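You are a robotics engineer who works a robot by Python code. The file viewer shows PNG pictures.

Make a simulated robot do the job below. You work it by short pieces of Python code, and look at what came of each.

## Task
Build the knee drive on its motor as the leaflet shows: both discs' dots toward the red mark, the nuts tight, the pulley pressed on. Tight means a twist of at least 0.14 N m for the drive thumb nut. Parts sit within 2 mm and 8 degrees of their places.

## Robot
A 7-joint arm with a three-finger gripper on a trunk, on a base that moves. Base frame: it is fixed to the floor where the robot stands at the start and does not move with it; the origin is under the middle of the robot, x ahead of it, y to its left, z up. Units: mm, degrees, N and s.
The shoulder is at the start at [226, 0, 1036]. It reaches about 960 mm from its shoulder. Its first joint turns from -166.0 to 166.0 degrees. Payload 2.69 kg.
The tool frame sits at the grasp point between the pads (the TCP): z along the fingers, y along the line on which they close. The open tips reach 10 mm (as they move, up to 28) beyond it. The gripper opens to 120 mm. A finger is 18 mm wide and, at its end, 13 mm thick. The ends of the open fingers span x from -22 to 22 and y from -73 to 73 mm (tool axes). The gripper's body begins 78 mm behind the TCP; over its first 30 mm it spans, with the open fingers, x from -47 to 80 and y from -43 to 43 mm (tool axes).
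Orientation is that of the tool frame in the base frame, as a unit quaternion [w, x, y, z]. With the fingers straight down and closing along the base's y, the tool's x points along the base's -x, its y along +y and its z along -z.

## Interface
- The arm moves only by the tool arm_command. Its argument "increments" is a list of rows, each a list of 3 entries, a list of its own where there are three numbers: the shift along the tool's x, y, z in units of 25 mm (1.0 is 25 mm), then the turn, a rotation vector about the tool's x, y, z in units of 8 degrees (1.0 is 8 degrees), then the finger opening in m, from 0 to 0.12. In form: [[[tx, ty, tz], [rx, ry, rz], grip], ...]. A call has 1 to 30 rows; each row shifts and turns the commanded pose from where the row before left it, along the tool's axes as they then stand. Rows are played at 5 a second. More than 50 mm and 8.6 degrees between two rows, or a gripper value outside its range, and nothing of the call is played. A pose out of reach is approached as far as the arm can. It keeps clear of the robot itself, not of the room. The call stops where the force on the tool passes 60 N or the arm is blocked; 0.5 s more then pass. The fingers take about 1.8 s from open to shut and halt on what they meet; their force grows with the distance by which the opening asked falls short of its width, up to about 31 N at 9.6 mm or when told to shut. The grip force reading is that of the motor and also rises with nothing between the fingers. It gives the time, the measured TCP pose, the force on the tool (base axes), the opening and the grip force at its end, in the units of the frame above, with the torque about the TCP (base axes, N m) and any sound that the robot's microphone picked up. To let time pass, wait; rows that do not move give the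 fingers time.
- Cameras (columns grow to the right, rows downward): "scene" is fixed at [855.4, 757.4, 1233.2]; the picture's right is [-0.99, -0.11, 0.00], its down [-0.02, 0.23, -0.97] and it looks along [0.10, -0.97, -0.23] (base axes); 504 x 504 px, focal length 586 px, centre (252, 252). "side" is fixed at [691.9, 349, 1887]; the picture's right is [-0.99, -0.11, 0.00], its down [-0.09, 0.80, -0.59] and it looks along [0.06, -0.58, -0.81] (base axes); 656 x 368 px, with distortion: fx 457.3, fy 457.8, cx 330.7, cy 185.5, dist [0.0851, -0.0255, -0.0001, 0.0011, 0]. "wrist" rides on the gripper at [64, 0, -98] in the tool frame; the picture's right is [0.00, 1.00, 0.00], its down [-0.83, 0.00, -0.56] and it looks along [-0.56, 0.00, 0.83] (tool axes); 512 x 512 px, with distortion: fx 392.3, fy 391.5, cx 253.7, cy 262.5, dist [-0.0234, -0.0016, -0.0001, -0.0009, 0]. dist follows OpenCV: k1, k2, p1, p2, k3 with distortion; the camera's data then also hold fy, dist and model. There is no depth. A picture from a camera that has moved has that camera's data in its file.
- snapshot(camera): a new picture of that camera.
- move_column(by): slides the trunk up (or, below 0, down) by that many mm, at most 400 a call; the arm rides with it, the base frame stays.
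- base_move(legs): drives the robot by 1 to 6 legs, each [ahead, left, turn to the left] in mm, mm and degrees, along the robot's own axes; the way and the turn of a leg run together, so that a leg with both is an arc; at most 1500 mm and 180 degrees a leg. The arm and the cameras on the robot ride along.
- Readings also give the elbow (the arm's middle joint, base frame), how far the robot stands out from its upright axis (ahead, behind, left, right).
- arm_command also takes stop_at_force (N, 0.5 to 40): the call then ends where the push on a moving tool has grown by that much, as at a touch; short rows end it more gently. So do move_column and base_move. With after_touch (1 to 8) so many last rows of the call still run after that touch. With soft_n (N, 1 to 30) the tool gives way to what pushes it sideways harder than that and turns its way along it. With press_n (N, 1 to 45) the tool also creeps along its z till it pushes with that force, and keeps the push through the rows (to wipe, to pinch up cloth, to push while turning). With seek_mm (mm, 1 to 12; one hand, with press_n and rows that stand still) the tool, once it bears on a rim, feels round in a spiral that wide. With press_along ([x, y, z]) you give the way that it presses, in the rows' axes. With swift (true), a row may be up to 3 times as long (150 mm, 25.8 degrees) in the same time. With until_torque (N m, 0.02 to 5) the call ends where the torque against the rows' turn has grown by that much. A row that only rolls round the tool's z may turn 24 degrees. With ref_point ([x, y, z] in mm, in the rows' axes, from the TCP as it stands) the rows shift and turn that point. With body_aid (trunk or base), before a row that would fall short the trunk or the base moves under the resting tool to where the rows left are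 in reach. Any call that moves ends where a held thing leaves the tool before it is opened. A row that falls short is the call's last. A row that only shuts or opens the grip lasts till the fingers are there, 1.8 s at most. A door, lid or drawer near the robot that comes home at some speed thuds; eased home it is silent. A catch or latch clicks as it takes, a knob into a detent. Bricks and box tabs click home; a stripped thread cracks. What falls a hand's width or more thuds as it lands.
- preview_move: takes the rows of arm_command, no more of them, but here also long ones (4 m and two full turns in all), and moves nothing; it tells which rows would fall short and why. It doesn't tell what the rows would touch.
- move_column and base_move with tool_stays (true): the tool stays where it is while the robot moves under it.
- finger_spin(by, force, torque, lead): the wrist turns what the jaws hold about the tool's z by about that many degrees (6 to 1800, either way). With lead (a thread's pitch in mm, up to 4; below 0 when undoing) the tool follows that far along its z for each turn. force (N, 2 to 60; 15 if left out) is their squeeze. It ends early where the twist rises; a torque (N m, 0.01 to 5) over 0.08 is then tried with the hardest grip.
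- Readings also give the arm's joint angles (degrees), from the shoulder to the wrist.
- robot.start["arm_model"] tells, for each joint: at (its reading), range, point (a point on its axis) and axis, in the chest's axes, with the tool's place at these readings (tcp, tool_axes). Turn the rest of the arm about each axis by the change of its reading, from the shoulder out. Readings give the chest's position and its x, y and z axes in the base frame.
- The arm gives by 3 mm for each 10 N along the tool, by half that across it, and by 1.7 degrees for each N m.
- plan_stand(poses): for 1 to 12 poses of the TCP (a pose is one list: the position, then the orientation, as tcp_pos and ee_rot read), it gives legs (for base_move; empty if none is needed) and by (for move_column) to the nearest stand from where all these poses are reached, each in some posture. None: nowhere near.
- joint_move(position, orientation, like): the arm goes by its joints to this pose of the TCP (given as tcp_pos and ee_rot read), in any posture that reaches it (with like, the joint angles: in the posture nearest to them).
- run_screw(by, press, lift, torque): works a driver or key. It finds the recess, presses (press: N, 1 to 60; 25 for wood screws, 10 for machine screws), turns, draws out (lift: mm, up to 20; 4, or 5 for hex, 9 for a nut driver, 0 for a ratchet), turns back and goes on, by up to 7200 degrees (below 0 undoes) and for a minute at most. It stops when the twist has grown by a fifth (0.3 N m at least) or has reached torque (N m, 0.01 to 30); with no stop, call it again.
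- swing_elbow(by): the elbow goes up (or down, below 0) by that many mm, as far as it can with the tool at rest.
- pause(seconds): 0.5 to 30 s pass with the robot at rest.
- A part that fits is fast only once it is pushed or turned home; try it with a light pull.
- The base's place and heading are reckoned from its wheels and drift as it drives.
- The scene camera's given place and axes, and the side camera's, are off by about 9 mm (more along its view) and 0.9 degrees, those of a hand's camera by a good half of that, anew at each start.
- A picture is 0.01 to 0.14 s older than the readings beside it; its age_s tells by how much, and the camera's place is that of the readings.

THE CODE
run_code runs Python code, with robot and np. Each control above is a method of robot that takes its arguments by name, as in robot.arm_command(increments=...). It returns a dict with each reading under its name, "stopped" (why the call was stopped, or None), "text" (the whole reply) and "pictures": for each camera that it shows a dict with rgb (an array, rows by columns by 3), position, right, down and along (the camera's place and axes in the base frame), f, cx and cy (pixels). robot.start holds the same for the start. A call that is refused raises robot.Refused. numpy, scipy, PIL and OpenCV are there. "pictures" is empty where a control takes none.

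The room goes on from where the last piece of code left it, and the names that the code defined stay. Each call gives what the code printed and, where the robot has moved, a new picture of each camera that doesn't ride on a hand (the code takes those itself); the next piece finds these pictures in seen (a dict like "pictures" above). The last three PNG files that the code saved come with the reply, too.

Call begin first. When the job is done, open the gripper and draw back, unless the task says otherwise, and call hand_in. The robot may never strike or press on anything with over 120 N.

Request:
begin()

```text
The code runs in /workdir/runs/start0.
clock: 0.0
tcp_pos: [209.5, -429.7, 1097.0]
ee_rot: [-0.001, 0.0, 1.0, 0.001]
force: [-0.4, -0.3, 0.2]
torque: [-0.01, -0.03, 0.0]
opening: 120.0
grip_force: 0.0
joint angles: [38.9, 109.6, 60.8, 98.7, 64.0, 113.8, 31.7]
elbow: [466.2, -232.5, 1173.5]
trunk travel left (down, up): [-613.0, 0.0]
robot x, y, heading: [0.3, -0.9, -0.3]
stands out: [535.0, 306.0, 306.0, 512.0]
chest position: [126.2, 0.5, 1036.4]
chest axes: [[1.0, 0.0, 0.0], [0.0, 1.0, 0.0], [0.0, 0.0, 1.0]]
at 0 s; pictures: scene, side
```

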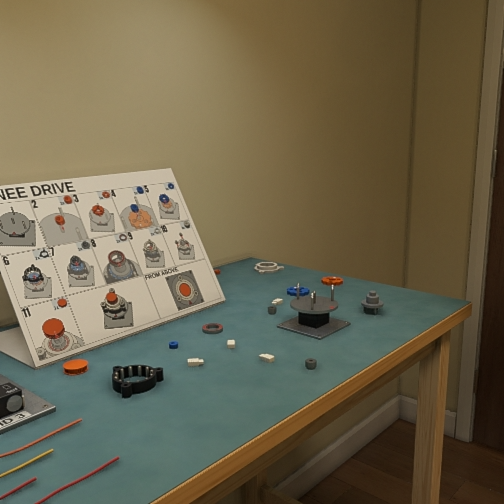

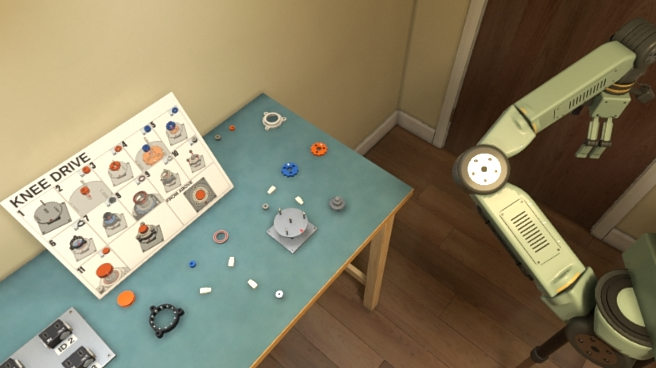

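```python
import cv2, json
from PIL import Image
print(robot.start.keys())
print(robot.start['text'])
print(robot.start['arm_model'])
for k,p in robot.start['pictures'].items():
    print(k,{a:b for a,b in p.items() if a!='rgb'})
    im=Image.fromarray(p['rgb']); im.resize((im.width*2,im.height*2),Image.LANCZOS).save(k+'.png')
r=robot.snapshot(camera='wrist')
print(r.keys())
p=r['pictures']['wrist'];print({a:b for a,b in p.items() if a!='rgb'})
Image.fromarray(p['rgb']).save('w.png')
```

```text
dict_keys(['stopped', 'text', 'clock', 'tcp_pos', 'ee_rot', 'force', 'torque', 'opening', 'grip_force', 'joint angles', 'elbow', 'trunk travel left (down, up)', 'robot x, y, heading', 'stands out', 'chest position', 'chest axes', 'pictures', 'arm_model'])
clock: 0.0
tcp_pos: [209.5, -429.7, 1097.0]
ee_rot: [-0.001, 0.0, 1.0, 0.001]
force: [-0.4, -0.3, 0.2]
torque: [-0.01, -0.03, 0.0]
opening: 120.0
grip_force: 0.0
joint angles: [38.9, 109.6, 60.8, 98.7, 64.0, 113.8, 31.7]
elbow: [466.2, -232.5, 1173.5]
trunk travel left (down, up): [-613.0, 0.0]
robot x, y, heading: [0.3, -0.9, -0.3]
stands out: [535.0, 306.0, 306.0, 512.0]
chest position: [126.2, 0.5, 1036.4]
chest axes: [[1.0, 0.0, 0.0], [0.0, 1.0, 0.0], [0.0, 0.0, 1.0]]
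{'at': [38.9, 109.59, 60.82, 98.65, 64.04, 113.81, 31.72], 'range': [[-164.0, 164.0], [-66.0, 124.0], [-147.0, 147.0], [2.0, 147.0], [-164.0, 164.0], [-115.0, 115.0], [-172.0, 172.0]], 'point': [[100.0, 0.0, 100.0], [100.0, 0.0, 0.0], [179.2, -63.9, 36.2], [340.1, -233.3, 136.9], [272.5, -312.5, 197.5], [82.0, -430.3, 296.4], [82.0, -430.3, 226.4]], 'axis': [[0.0, 0.0, -1.0], [-0.628, -0.7782, 0.0], [0.7332, -0.5916, 0.3353], [-0.0783, -0.5632, -0.8226], [-0.7781, -0.4813, 0.4036], [0.526, -0.8505, 0.0001], [0.0001, 0.0, -1.0]], 'slides': [False, False, False, False, False, False, False], 'tcp': [82.0, -430.3, 61.0], 'tool_axes': [[-1.0, -0.0003, -0.0001], [-0.0003, 1.0, 0.0], [0.0001, 0.0, -1.0]]}
scene {'position': array([ 855.4,  757.4, 1233.2]), 'right': array([-0.9944, -0.1053,  0.    ]), 'down': array([-0.0243,  0.2297, -0.973 ]), 'along': array([ 0.1025, -0.9675, -0.231 ]), 'f': 586.5, 'cx': 252.0, 'cy': 252.0, 'age_s': 0.139}
wrist {'position': array([ 144.5, -430.2, 1195.9]), 'right': array([-0.0033,  1.    , -0.0011]), 'down': array([0.8319, 0.0034, 0.555 ]), 'along': array([ 0.555 ,  0.0009, -0.8319]), 'f': 392.3, 'cx': 253.7, 'cy': 262.5, 'fy': 391.5, 'dist': array([-0.0234, -0.0016, -0.0001, -0.0009,  0.    ]), 'model': 'radial', 'age_s': 0.122}
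side {'position': array([ 691.9,  349. , 1887. ]), 'right': array([-0.9943, -0.1063,  0.    ]), 'down': array([-0.0859,  0.8041, -0.5883]), 'along': array([ 0.0625, -0.585 , -0.8086]), 'f': 457.3, 'cx': 330.7, 'cy': 185.5, 'fy': 457.8, 'dist': array([ 0.0851, -0.0255, -0.0001,  0.0011,  0.    ]), 'model': 'radial', 'age_s': 0.124}
dict_keys(['stopped', 'text', 'taken', 'pictures'])
{'position': array([ 144.5, -430.2, 1195.9]), 'right': array([-0.0033,  1.    , -0.0011]), 'down': array([0.8319, 0.0034, 0.555 ]), 'along': array([ 0.555 ,  0.0009, -0.8319]), 'f': 392.3, 'cx': 253.7, 'cy': 262.5, 'fy': 391.5, 'dist': array([-0.0234, -0.0016, -0.0001, -0.0009,  0.    ]), 'model': 'radial', 'age_s': 0.122}
at 0 s; pictures: wrist.png, side.png, w.png
```

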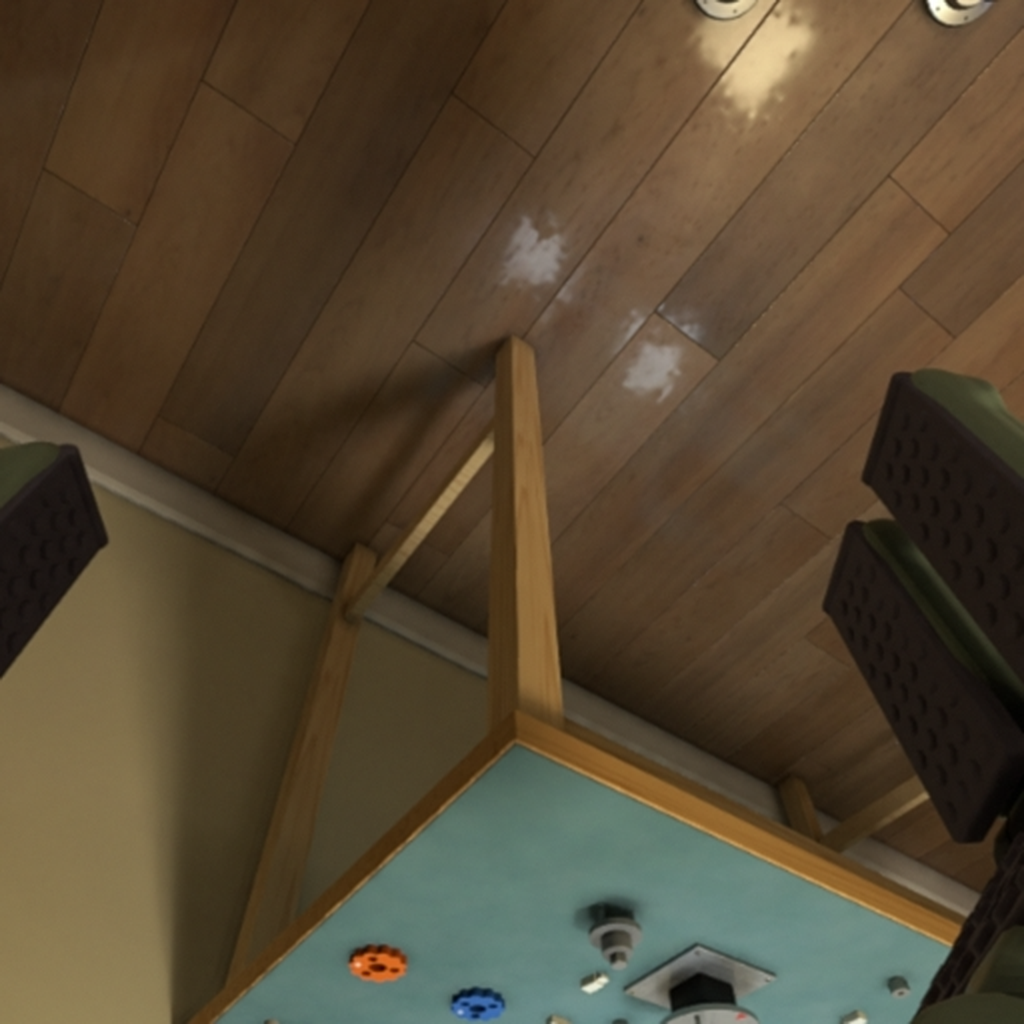

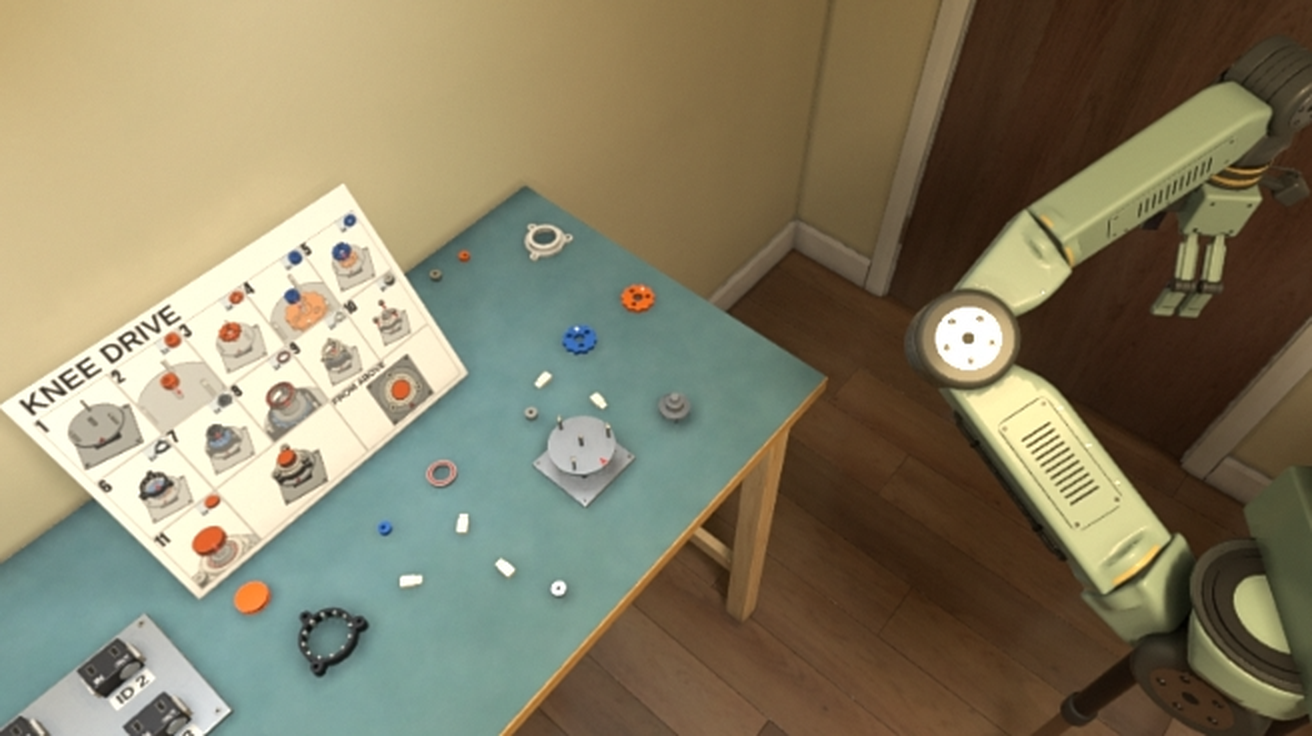

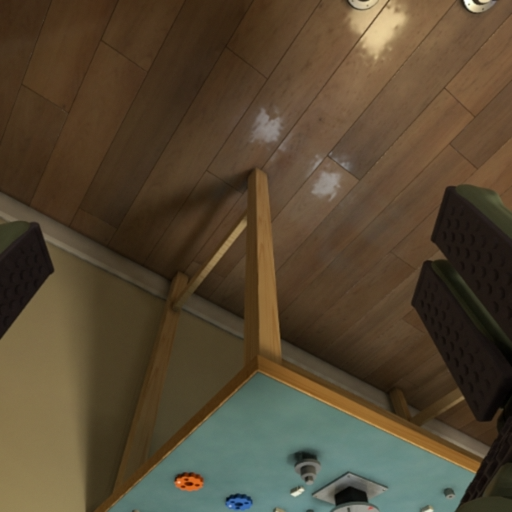

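```python
from scipy.spatial.transform import Rotation as Rot
np.set_printoptions(precision=2,suppress=True,linewidth=160)
def Kof(p): return np.array([[p['f'],0,p['cx']],[0,p.get('fy',p['f']),p['cy']],[0,0,1.]])
def Dof(p): return np.array(p.get('dist',np.zeros(5)),float)
def ray(p,u,v):
    n=cv2.undistortPoints(np.array([[[u,v]]],float),Kof(p),Dof(p))[0,0]
    d=n[0]*p['right']+n[1]*p['down']+p['along']
    return np.array(p['position'],float),d/np.linalg.norm(d)
def proj(p,X):
    X=np.atleast_2d(np.array(X,float))-p['position']
    c=np.stack([X@p['right'],X@p['down'],X@p['along']],1)
    return cv2.projectPoints(c,np.zeros(3),np.zeros(3),Kof(p),Dof(p))[0][:,0]
def onz(p,u,v,z):
    o,d=ray(p,u,v); return o+d*(z-o[2])/d[2]
def tri(obs):
    A=np.zeros((3,3));b=np.zeros(3);rs=[]
    for p,u,v in obs:
        o,d=ray(p,u,v);M=np.eye(3)-np.outer(d,d);A+=M;b+=M@o;rs.append((o,M))
    X=np.linalg.solve(A,b)
    return X,[round(float(np.linalg.norm(M@(X-o))),2) for o,M in rs]
S0=robot.start['pictures']['scene'];D0=robot.start['pictures']['side'];W0=p
for n,a,b in [('corner',(471,303),(413,189)),('back corner',(251,258),(263,93)),('orange disc',(332,281),(319,149)),('blue',(298,291),(289.5,169.5)),('pulley',(76,367),(126,298)),('nut',(311,363),(279,294)),('leaf TR',(172,169),(172,92)),('leaf BR',(226,300),(234,187)),('leaf BL',(35,365),(100,299)),('motor',(314,304),(290.5,222))]:
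    print(n,tri([(S0,*a),(D0,*b)]))
print(tri([(S0,471,303),(D0,413,189),(W0,258,370)]))
print(tri([(S0,332,281),(D0,319,149),(W0,189,482)]))
```

```text
corner (array([ 541.21, -402.73,  862.86]), [4.17, 4.17])
back corner (array([1021.75, -734.67,  862.21]), [5.83, 5.83])
orange disc (array([ 814.48, -514.22,  868.43]), [4.16, 4.16])
blue (array([ 887.87, -429.89,  868.71]), [4.29, 4.29])
pulley (array([1204.12,  -21.34,  865.15]), [2.43, 2.43])
nut (array([855.47, -62.6 , 869.43]), [1.98, 1.98])
leaf TR (array([1153.26, -438.59, 1121.68]), [4.93, 4.93])
leaf BR (array([1029.39, -354.08,  868.51]), [3.89, 3.89])
leaf BL (array([1261.25,  -12.15,  869.17]), [0.52, 0.52])
motor (array([ 853.26, -238.17,  904.25]), [2.89, 2.89])
(array([ 538.23, -418.66,  853.63]), [6.65, 8.01, 5.13])
(array([ 814.67, -532.41,  858.09]), [6.36, 8.56, 4.32])
at 0 s; pictures: none, as the robot has not moved
```

```python
c0=onz(D0,413,189,860);c1=onz(D0,252,367,860);c2=onz(D0,263,93,860)
print(c0,c1,c2)
ea=(c1-c0);ea/=np.linalg.norm(ea);ed=np.array([ea[1],-ea[0],0]);print(ea,ed,np.degrees(np.arctan2(ed[1],ed[0])))
px={'cover':(273,120),'odisc':(319,149),'bdisc':(289.5,169.5),'ocam':(232,128),'nutA':(218,137),'w1':(271.5,190),'w2':(299.5,200),'nutB':(265.5,206.5),'carrier':(337,204),'motor':(292,230),'bearing':(221,236.5),'bcam':(192.5,264),'w3':(231,261.5),'w4':(252.5,284),'w5':(205.5,290),'nutC':(279,294),'pulley':(126,298),'ring':(166,319),'leafBR':(234,187),'leafBL':(100,299)}
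for k,v in px.items():
    X=onz(D0,*v,865);print(k,X,round((X-c0)@ed),round((X-c0)@ea))
print(-c0@ed,-c0@ea)
im=Image.fromarray(D0['rgb'][80:350,0:420]);im.resize((1680,1080),Image.BICUBIC).save('a.png')
im=Image.fromarray(S0['rgb'][160:420,0:420]);im.resize((1680,1040),Image.BICUBIC).save('b.png')
```

```text
[ 544.74 -406.25  860.  ] [887.53  99.23 860.  ] [1028.6  -738.53  860.  ]
[0.56 0.83 0.  ] [ 0.83 -0.56  0.  ] -34.143235078658854
cover [ 973.82 -618.95  865.  ] 475 65
odisc [ 819.06 -518.21  865.  ] 290 61
bdisc [ 892.96 -433.68  865.  ] 304 173
ocam [1090.8  -572.36  865.  ] 545 169
nutA [1123.57 -532.07  865.  ] 550 221
w1 [ 930.65 -357.98  865.  ] 292 257
w2 [ 849.55 -333.33  865.  ] 211 231
nutB [ 936.69 -302.98  865.  ] 266 305
carrier [ 747.56 -331.18  865.  ] 126 176
motor [ 855.07 -238.83  865.  ] 163 313
bearing [1031.48 -201.3   865.  ] 288 443
bcam [1080.89 -119.49  865.  ] 283 538
w3 [ 989.74 -135.31  865.  ] 216 474
w4 [925.13 -82.9  865.  ] 133 481
w5 [1031.46  -57.3   865.  ] 207 562
nutC [858.19 -64.73 865.  ] 68 459
pulley [1206.84  -21.18  865.  ] 332 690
ring [1100.28   18.17  865.  ] 222 663
leafBR [1034.66 -357.06  865.  ] 378 316
leafBL [1264.15  -13.56  865.  ] 375 729
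-678.8582555737776 30.483161007458687
at 0 s; pictures: a.png, b.png
```

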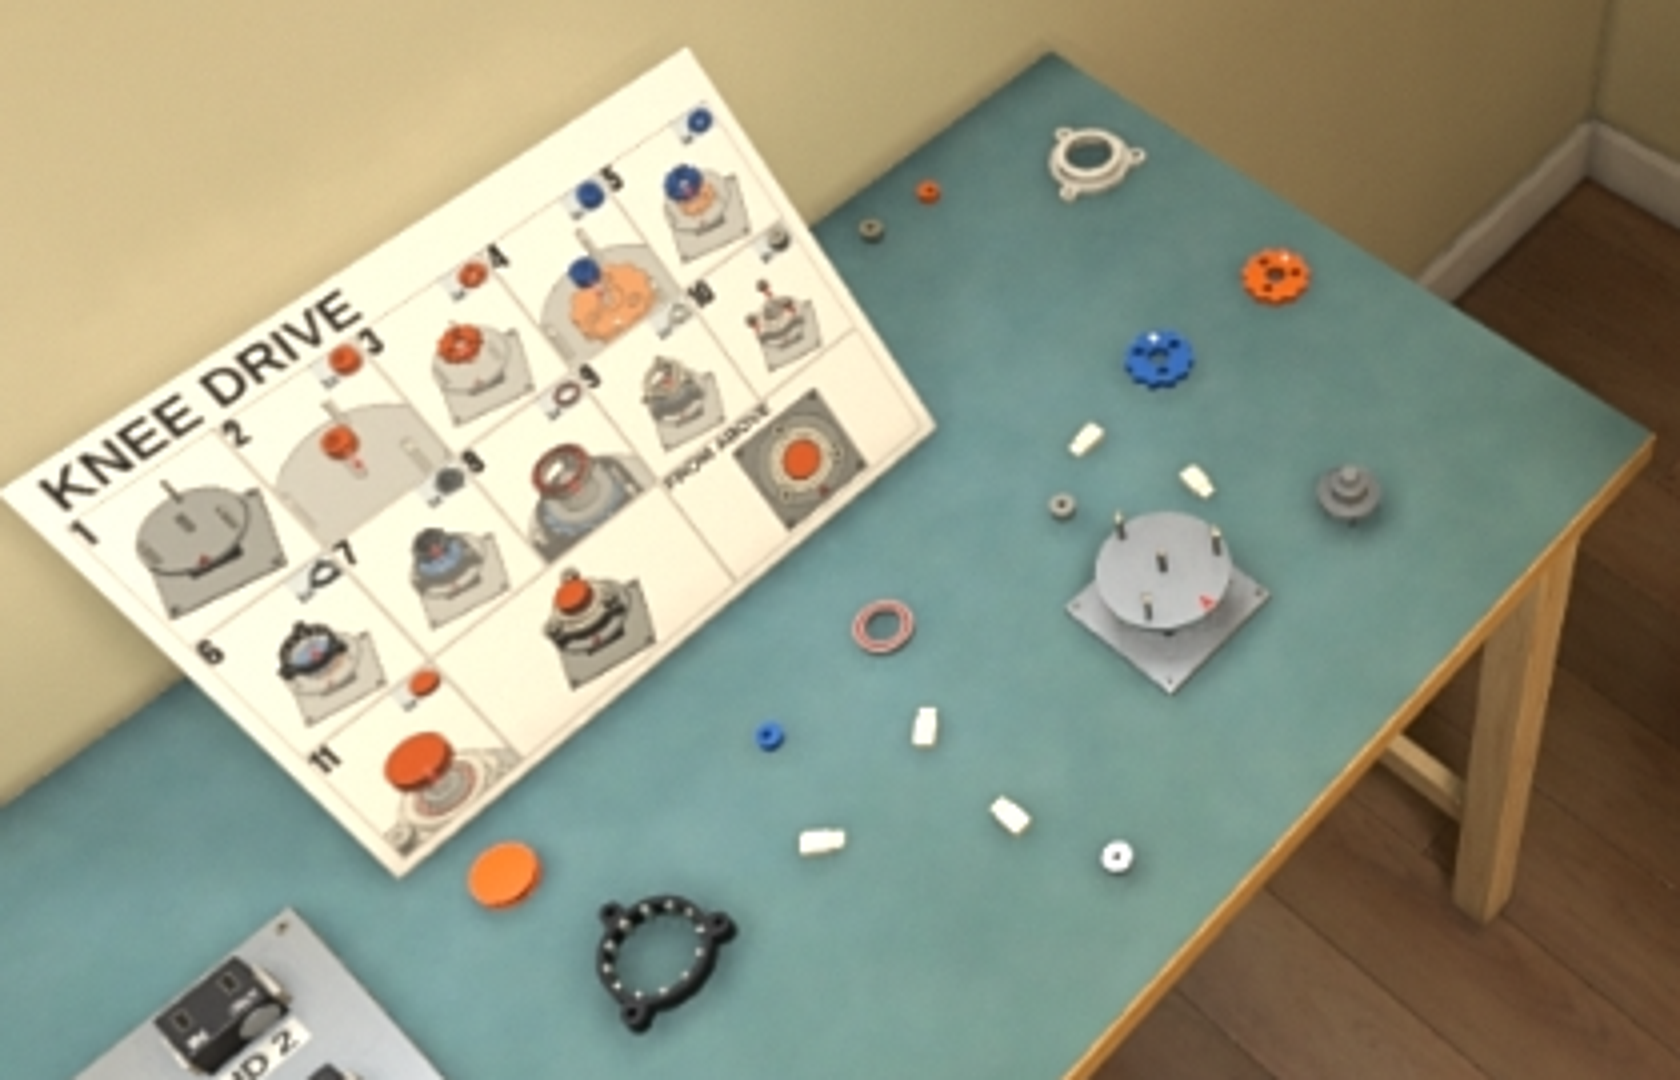

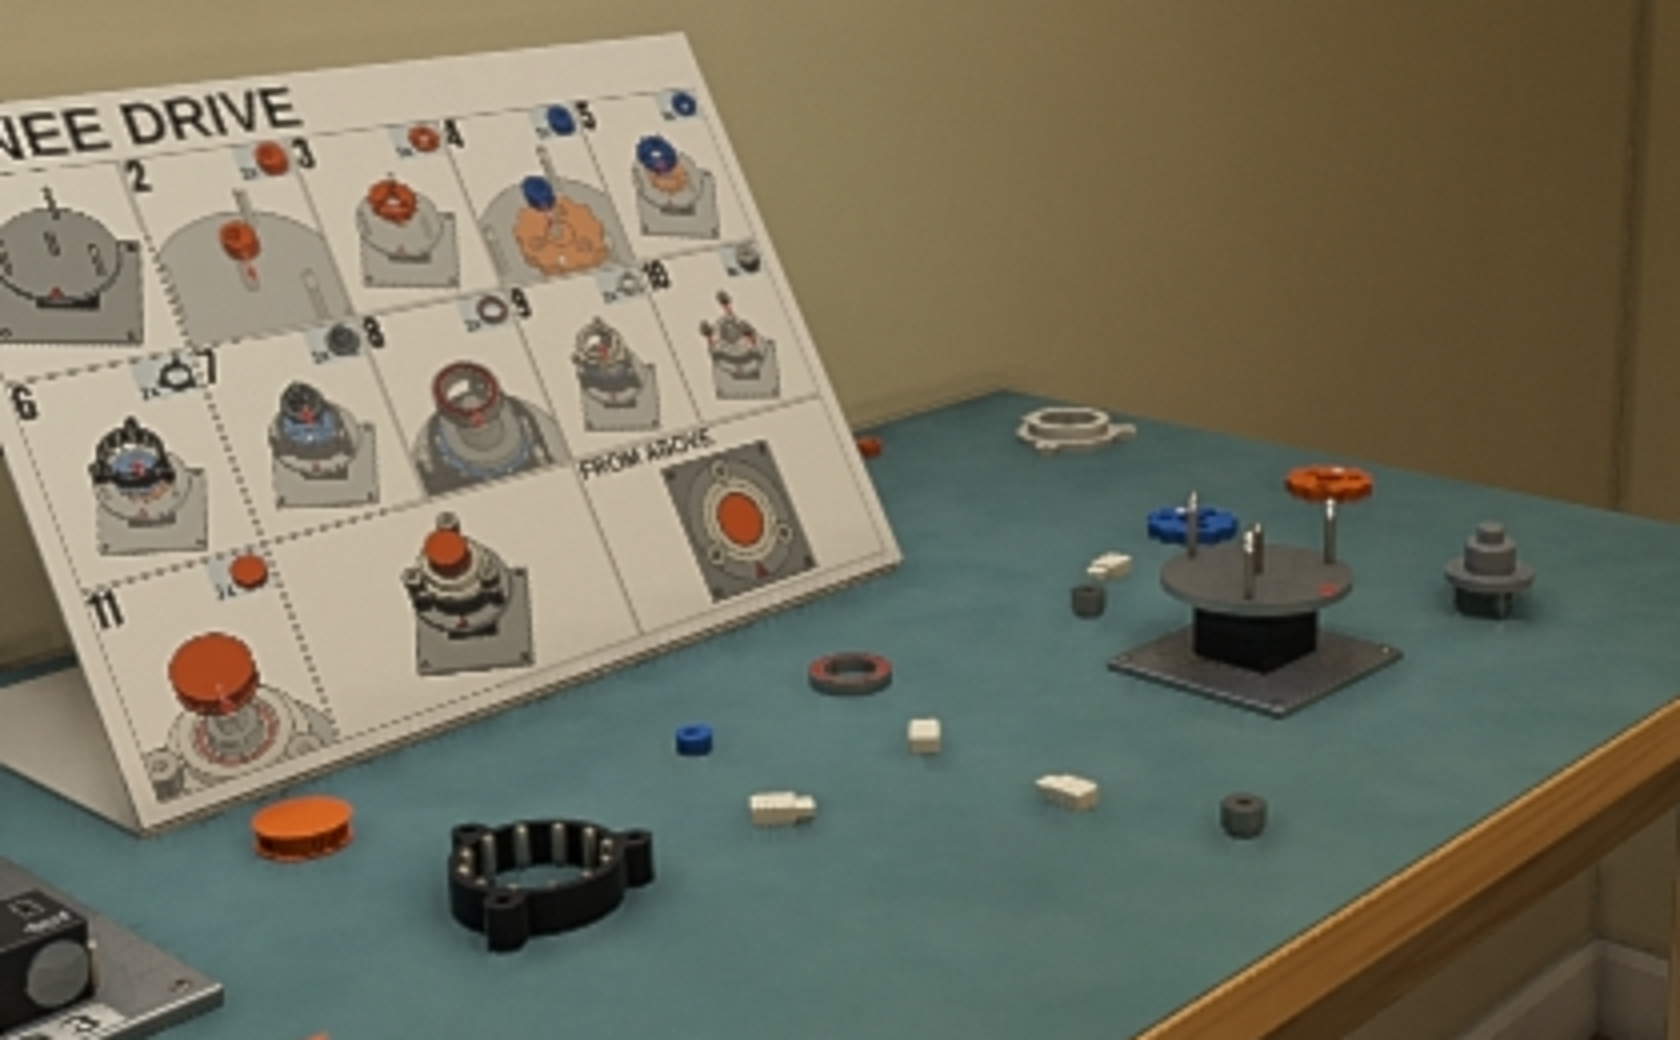

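```python
for n,v in [('room corner',(398,126)),('door',(436,147)),('door2',(596,236)),('leg',(371,309))]:
    X=onz(D0,*v,0);print(n,X,round((X-c0)@ed),round((X-c0)@ea))
for v in [(0,192),(190,299),(330,290)]:
    X=onz(W0,*v,0);print(X,round((X-c0)@ed),round((X-c0)@ea))
X=np.array([1153,-438,1121]);print((X-c0)@ed,(X-c0)@ea)
```

```text
room corner [  506.03 -1466.65    -0.  ] 563 -899
door [  299.41 -1332.22     0.  ] 317 -904
door2 [-408.25 -860.04    0.  ] -534 -910
leg [ 599.2  -390.81    0.  ] 36 43
[  665.27 -1267.3      0.  ] 583 -645
[1115.3  -677.39    0.  ] 624 96
[1068.67 -134.74    0.  ] 281 519
521.2407498238983 315.11516420370674
at 0 s; pictures: none, as the robot has not moved
```

```python
r=robot.base_move(legs=[[0,0,-33.9],[0,265,0],[320,0,0]])
print(r['text'])
```

```text
clock: 5.9
tcp_pos: [357.0, -426.3, 1095.9]
ee_rot: [-0.001, 0.288, 0.958, 0.002]
force: [0.4, -0.2, 0.0]
torque: [0.05, 0.05, -0.01]
opening: 120.0
grip_force: 0.1
joint angles: [38.9, 109.5, 60.8, 98.7, 64.0, 113.8, 31.7]
elbow: [679.9, -405.3, 1171.8]
trunk travel left (down, up): [-613.0, 0.0]
robot x, y, heading: [420.4, 46.5, -33.4]
stands out: [538.0, 306.0, 306.0, 512.0]
chest position: [525.7, -20.1, 1036.4]
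chest axes: [[0.8339, -0.5519, -0.0022], [0.5519, 0.8339, 0.0001], [0.0018, -0.0012, 1.0]]
at 6 s; pictures: scene, side
```

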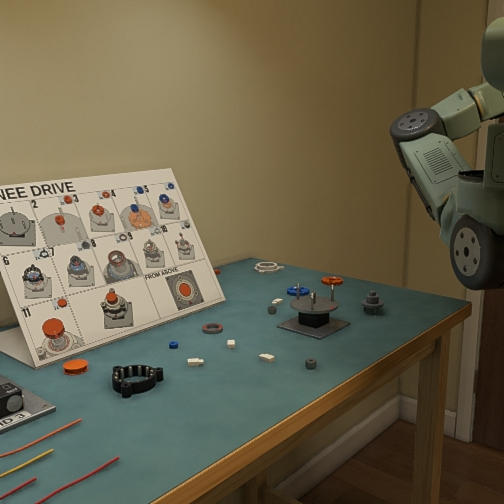

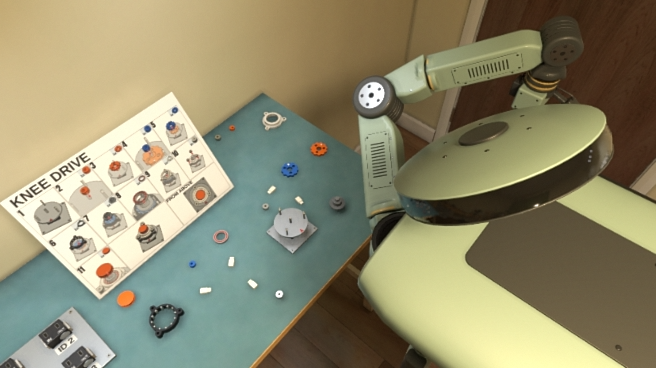

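```python
import time
R0=Rot.from_matrix(np.diag([-1.,1,-1]))
def q2R(q): return Rot.from_quat([q[1],q[2],q[3],q[0]])
def R2q(R):
    x=R.as_quat(); return [float(x[3]),float(x[0]),float(x[1]),float(x[2])]
def Rdown(yaw,pitch=0,roll=0):
    # pitch>0 : fingers lean forward (away from the camera side)
    return Rot.from_euler('z',yaw,degrees=True)*Rot.from_euler('y',-pitch,degrees=True)*Rot.from_euler('x',roll,degrees=True)*R0
def ypr(R):
    e=(R*R0.inv()).as_euler('ZYX',degrees=True); return np.array([e[0],-e[1],e[2]])
def T(d,a,z): 
    X=c0+d*ed+a*ea; X[2]=z; return X
ST={'r':r,'g':0.12}
def upd(r):
    if 'tcp_pos' in r: ST['r']=r
    return r
def cur(): return np.array(ST['r']['tcp_pos'],float),q2R(ST['r']['ee_rot'])
def mkrows(p0,Ra,p1,Rb,g,step=30,astep=7,nmin=1):
    rv=(Ra.inv()*Rb).as_rotvec()
    n=max(nmin,int(np.ceil(np.linalg.norm(p1-p0)/step)),int(np.ceil(np.degrees(np.linalg.norm(rv))/astep)))
    rows=[]
    for i in range(n):
        Ri=Ra*Rot.from_rotvec(rv*i/n)
        rows.append([(Ri.inv().apply((p1-p0)/n)/25).tolist(),(np.degrees(rv)/n/8).tolist(),g])
    return rows
def show(r=None):
    r=r or ST['r']
    print('t',r['clock'],'pos',r['tcp_pos'],'ypr',ypr(q2R(r['ee_rot'])),'F',r['force'],'Tq',r['torque'],'open',r['opening'],'gf',r['grip_force'],'stop',r['stopped'])
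p0,Ra=cur()
rows=mkrows(p0,Ra,T(60,0,1100),Rdown(-34),0.12,step=400,astep=90)
rows+=mkrows(T(60,0,1100),Rdown(-34),T(200,300,1100),Rdown(-34),0.12,step=400,astep=90)
print(robot.preview_move(increments=rows)['text'])
poses=[list(T(550,221,868))+R2q(Rdown(-34)),list(T(545,169,868))+R2q(Rdown(-34)),list(T(163,313,930))+R2q(Rdown(-34)),list(T(68,459,868))+R2q(Rdown(-34)),list(T(126,176,890))+R2q(Rdown(-34))]
print(robot.plan_stand(poses=[[float(x) for x in p] for p in poses])['text'])
```

```text
every row is in reach
legs: [[150.0, 0.0, 0.0]]
by: -200.0
at 6 s; pictures: scene, side
```

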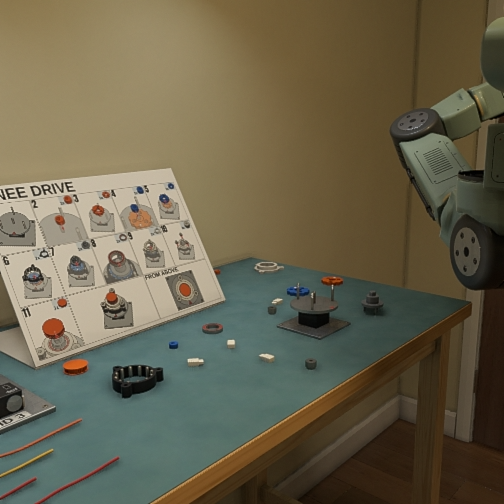

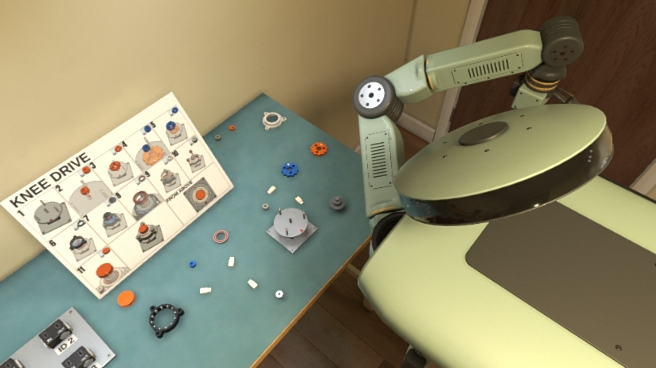

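```python
def play(rows,**kw):
    r=None
    for i in range(0,len(rows),30):
        r=upd(robot.arm_command(increments=rows[i:i+30],**kw))
        if r['stopped']: break
    return r
def go(p,R=None,g=None,step=30,astep=7,hold=0,quiet=False,**kw):
    p0,Ra=cur()
    if R is None: R=Ra
    if g is None: g=ST['g']
    ST['g']=g
    rows=mkrows(p0,Ra,np.array(p,float),R,g,step,astep)+[[[0,0,0],[0,0,0],g]]*hold
    r=play(rows,**kw)
    if not quiet: show(r); print('   err',np.array(r['tcp_pos'])-p,'J',r['joint angles'])
    return r
PICS=[]
def snap(cam='wrist'):
    r=robot.snapshot(camera=cam);p=r['pictures'][cam]
    p['tcp']=cur();p['id']=len(PICS);PICS.append(p);return p
def save(p,name,scale=2,box=None,rot=False):
    im=Image.fromarray(p['rgb'] if isinstance(p,dict) else p)
    if box: im=im.crop(box)
    im=im.resize((int(im.width*scale),int(im.height*scale)),Image.BICUBIC)
    if rot: im=im.rotate(180)
    im.save(name+'.png')
go(T(60,0,1100),Rdown(-34))
go(T(200,300,1100),Rdown(-34))
p=snap();save(p,'a',rot=True)
```

```text
t 8.0 pos [591.4, -436.0, 1102.9] ypr [-34.19  -0.15  -0.29] F [0.7, -1.4, 0.0] Tq [0.01, -0.03, 0.04] open 120.0 gf 0.1 stop None
   err [-3.    3.92  2.9 ] J [-3.2, 112.0, 55.7, 110.1, 55.3, 110.8, 60.1]
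t 10.9 pos [879.5, -273.6, 1100.9] ypr [-33.72   0.07  -0.22] F [0.4, 0.4, 0.7] Tq [-0.01, -0.03, -0.02] open 120.0 gf 0.0 stop None
   err [ 0.85 -3.39  0.9 ] J [-61.9, 111.3, 53.3, 114.2, 53.1, 110.8, 113.5]
at 11 s; pictures: scene, side, a.png
```

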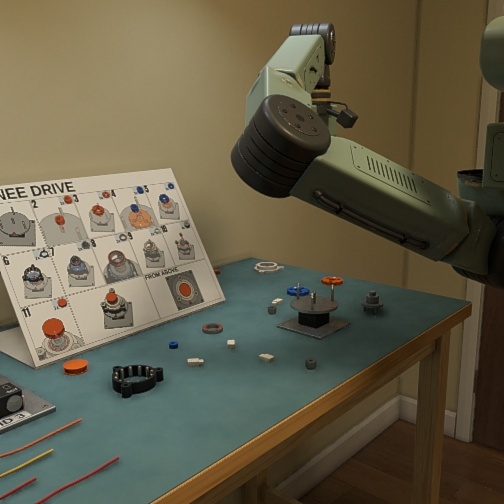

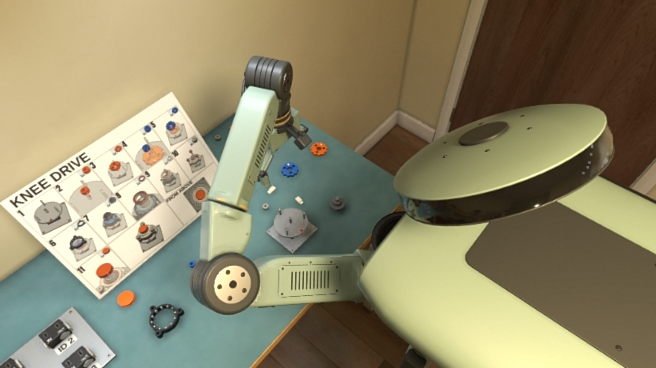

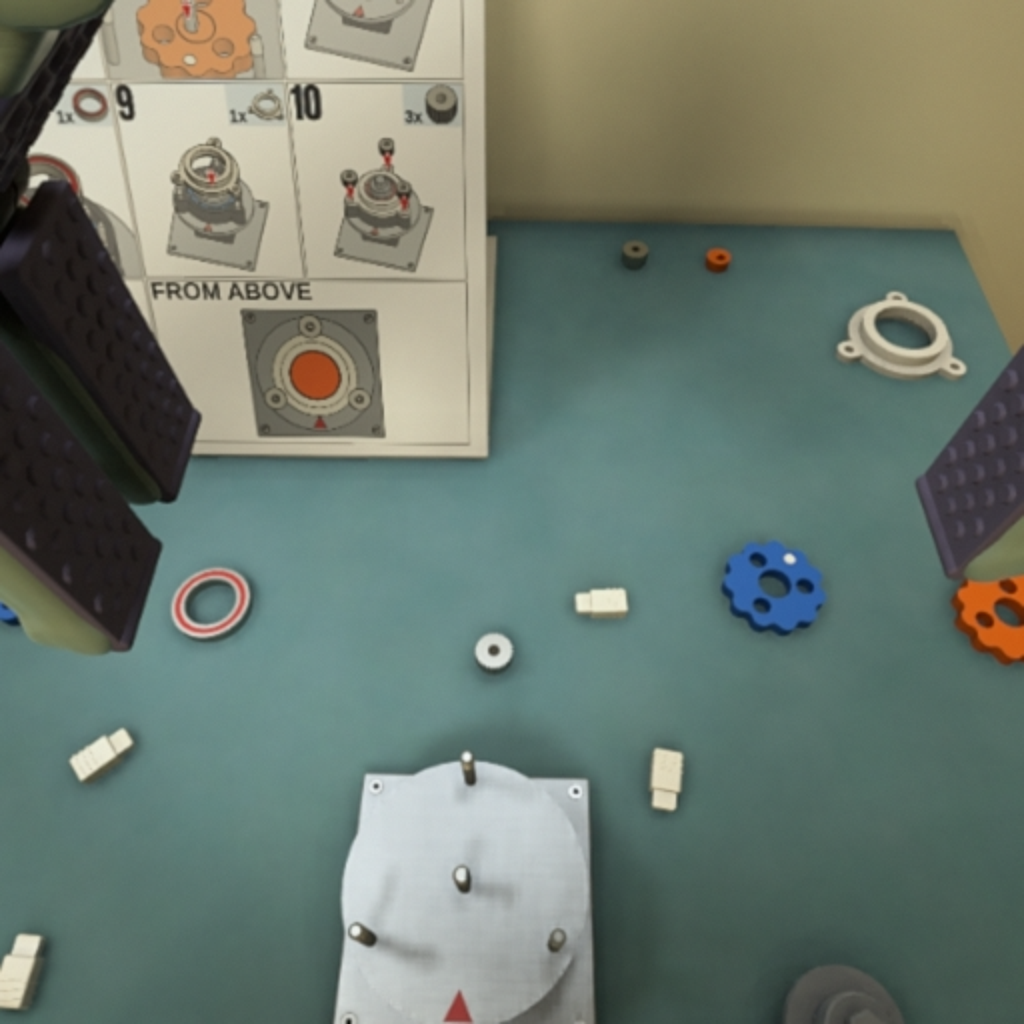

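```python
CAMT=np.array([64.,0,-98])
def camgo(C,R,**kw): return go(np.array(C)-R.apply(CAMT),R,**kw)
R=Rdown(-34,27)
nrm=-0.87*ed+np.array([0,0,0.49]);upv=0.49*ed+np.array([0,0,0.87])
def LP(a,s): return T(377,a,865)+upv*s
camgo(LP(522,150)+nrm*340,R)
p=snap();save(p,'a',rot=True)
camgo(LP(630,200)+nrm*210,R)
p=snap();save(p,'b',rot=True)
camgo(LP(470,200)+nrm*210,R)
p=snap();save(p,'c',rot=True)
```

```text
t 12.9 pos [1049.3, -116.3, 1103.3] ypr [-34.06  27.28   0.25] F [-0.3, -0.4, -0.4] Tq [0.01, -0.02, 0.01] open 120.0 gf 0.1 stop None
   err [-0.61  1.52 -0.54] J [-91.8, 99.4, 50.4, 114.3, 76.5, 96.8, 151.7]
t 14.5 pos [1225.7, -106.7, 1081.5] ypr [-34.08  26.85   0.  ] F [-0.1, -0.1, 1.1] Tq [-0.03, 0.0, -0.01] open 120.0 gf 0.0 stop None
   err [ 1.29 -1.04 -2.14] J [-76.7, 100.3, 62.2, 81.9, 86.8, 92.1, 172.0]
t 16.1 pos [1136.0, -235.5, 1087.0] ypr [-34.04  26.76   0.33] F [0.8, 0.1, -1.1] Tq [-0.04, 0.03, 0.02] open 120.0 gf 0.1 stop None
   err [1.39 2.58 3.36] J [-71.5, 104.0, 62.2, 99.2, 85.3, 91.5, 148.5]
at 16 s; pictures: scene, side, a.png, b.png, c.png
```

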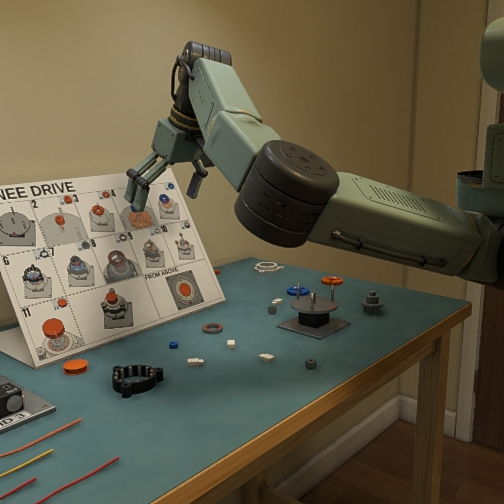

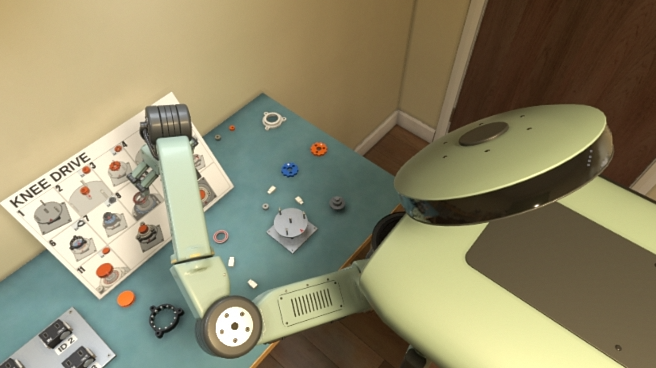

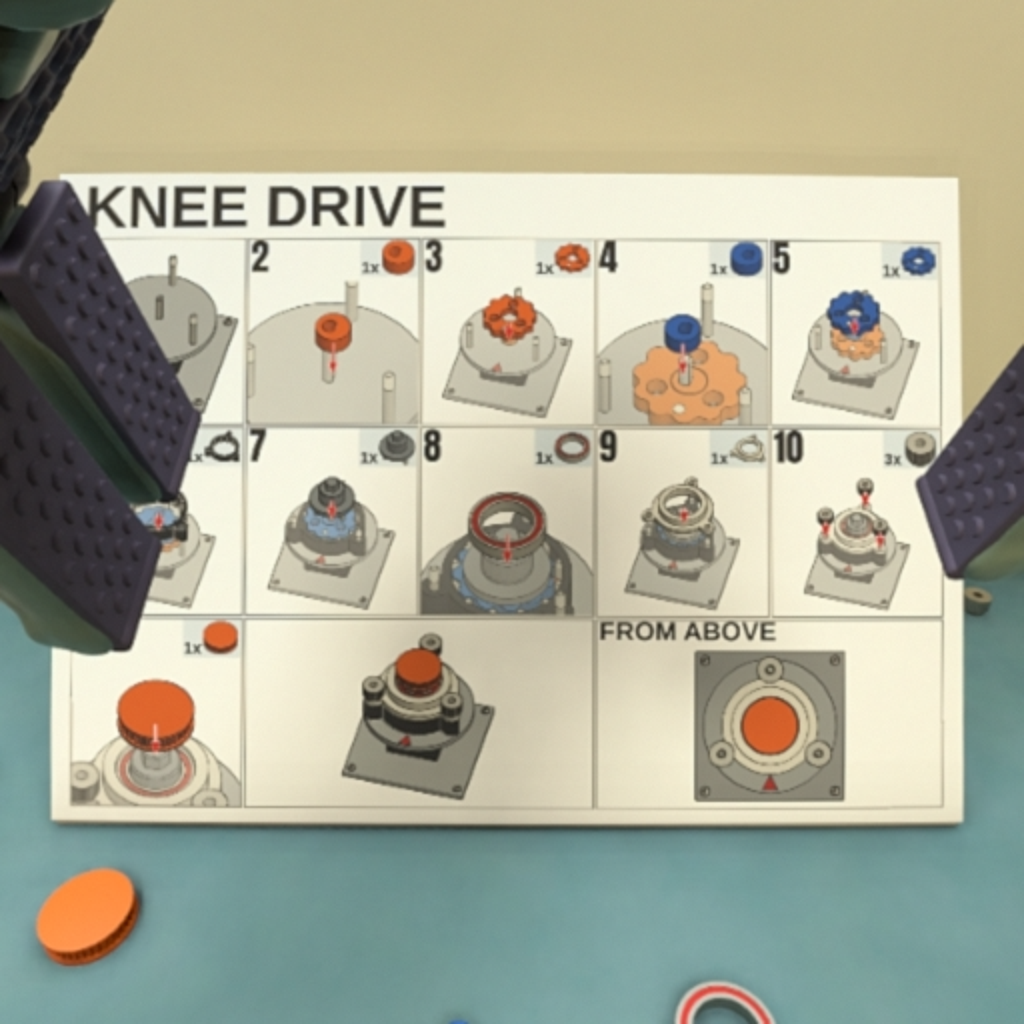

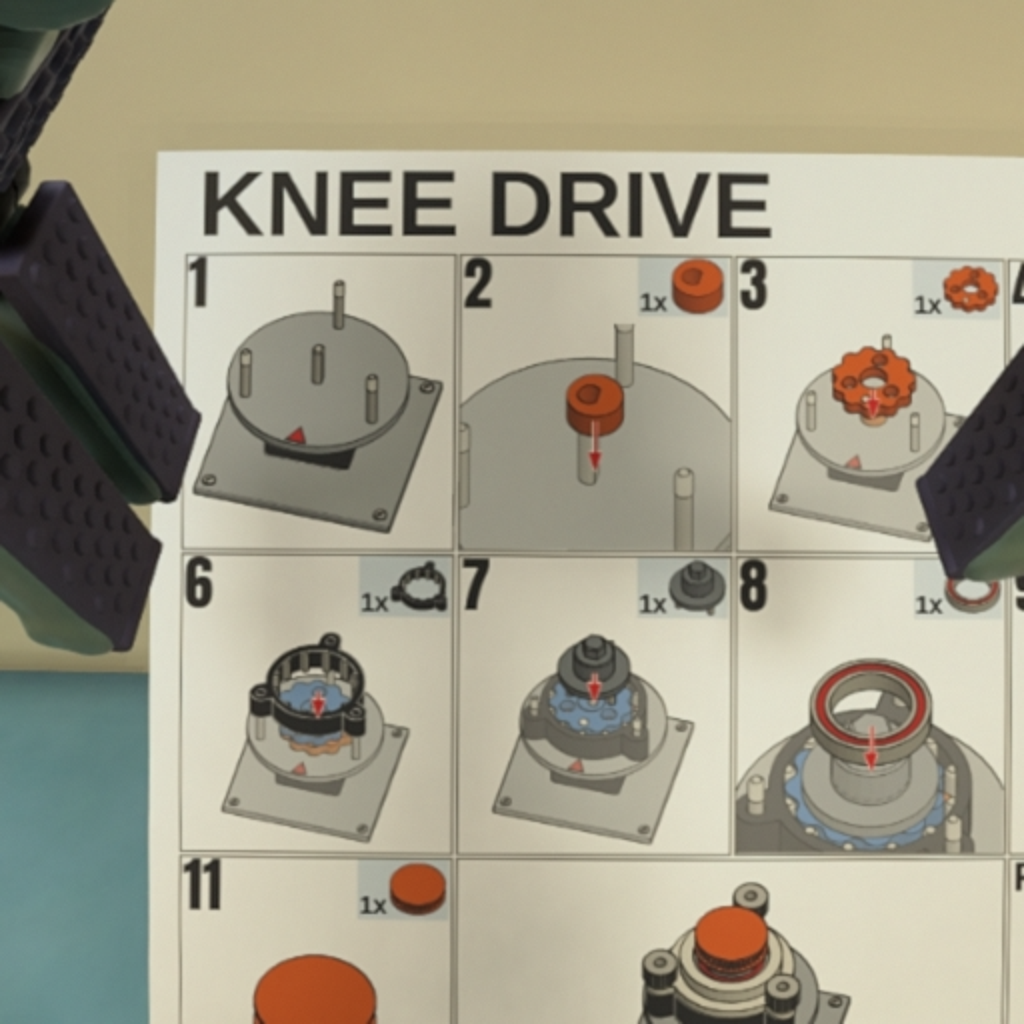

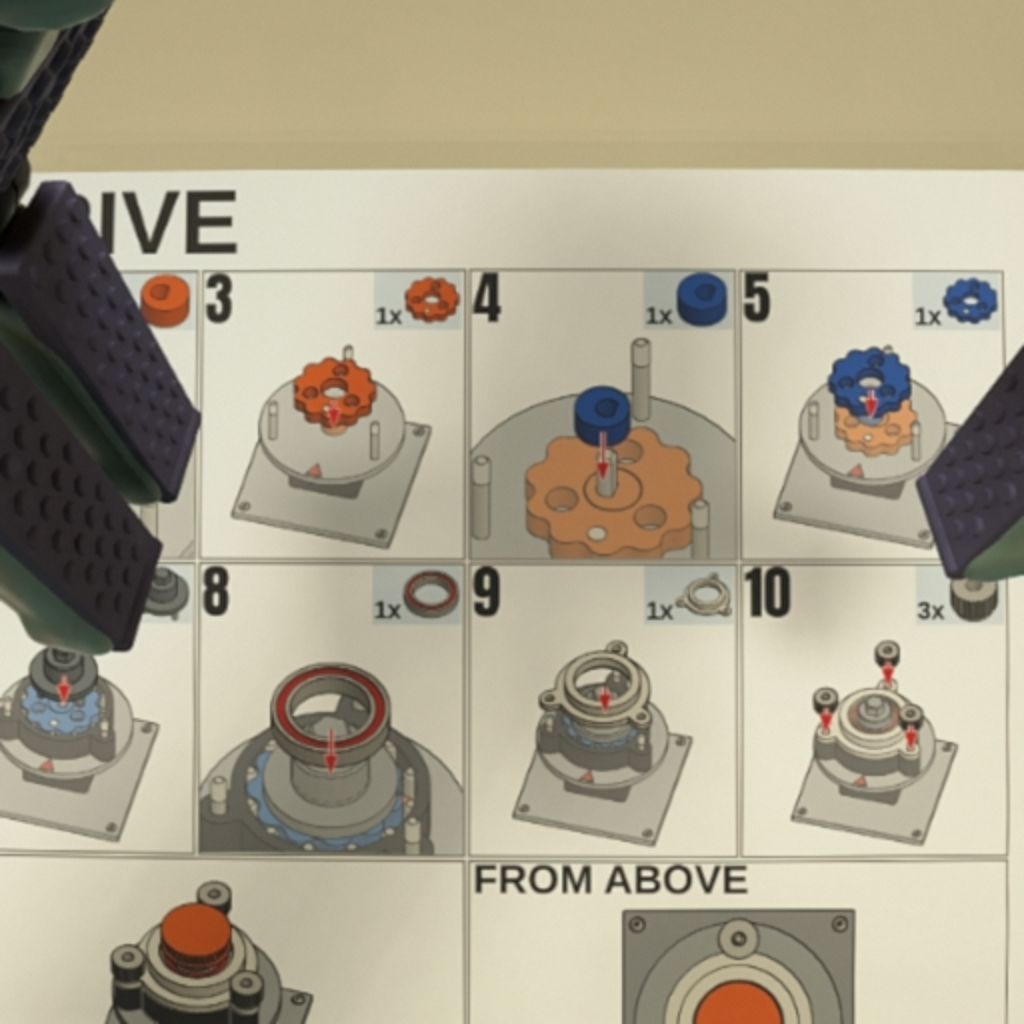

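```python
show(upd(robot.pause(seconds=1)))
show(upd(robot.arm_command(increments=[[[0,0,0],[0,0,0],0.12]]*2)))
show(upd(robot.arm_command(increments=[[[0,0,0],[0,0,0],0.12]]*2)))
print(LP(470,200)+nrm*210-R.apply(CAMT))
camgo(LP(450,200)+nrm*180,R,hold=2)
p=snap();save(p,'a',4,box=(110,200,400,400),rot=True)
camgo(LP(600,200)+nrm*180,R,hold=2)
p=snap();save(p,'b',4,box=(110,200,400,420),rot=True)
camgo(LP(620,110)+nrm*190,R,hold=2)
p=snap();save(p,'c',3,box=(60,60,450,400),rot=True)
```

```text
t 17.1 pos [1136.3, -235.0, 1087.0] ypr [-34.11  26.92   0.16] F [0.2, -0.2, -0.5] Tq [0.0, 0.02, -0.02] open 120.0 gf 0.0 stop None
t 17.5 pos [1136.3, -235.0, 1087.0] ypr [-34.11  26.92   0.16] F [0.2, 0.2, 0.3] Tq [-0.01, 0.04, 0.01] open 120.0 gf 0.1 stop None
t 18.0 pos [1136.3, -235.0, 1087.0] ypr [-34.11  26.92   0.16] F [-0.7, -0.2, -1.2] Tq [0.02, -0.02, 0.02] open 120.0 gf 0.1 stop None
[1134.61 -238.08 1083.64]
t 19.0 pos [1142.3, -269.2, 1066.1] ypr [-34.11  26.92   0.16] F [-0.4, -0.2, 0.2] Tq [-0.02, 0.0, 0.01] open 120.0 gf 0.1 stop None
   err [-2.69  0.08 -2.84] J [-67.3, 103.7, 65.5, 98.1, 87.5, 89.5, 146.2]
t 20.9 pos [1231.7, -146.1, 1069.0] ypr [-33.89  27.17  -0.31] F [0.1, -0.2, -0.7] Tq [-0.05, -0.02, 0.01] open 120.0 gf 0.1 stop None
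   err [ 2.52 -0.96  0.06] J [-73.6, 100.7, 65.0, 82.6, 87.1, 89.2, 168.4]
t 22.2 pos [1192.1, -99.0, 995.1] ypr [-34.1   27.12  -0.03] F [-0.2, 0.0, -0.6] Tq [0.03, -0.01, 0.01] open 120.0 gf 0.1 stop None
   err [-4.6  -0.05 -0.44] J [-85.1, 93.0, 67.4, 98.1, 90.0, 85.5, 166.7]
at 22 s; pictures: scene, side, a.png, b.png, c.png
```

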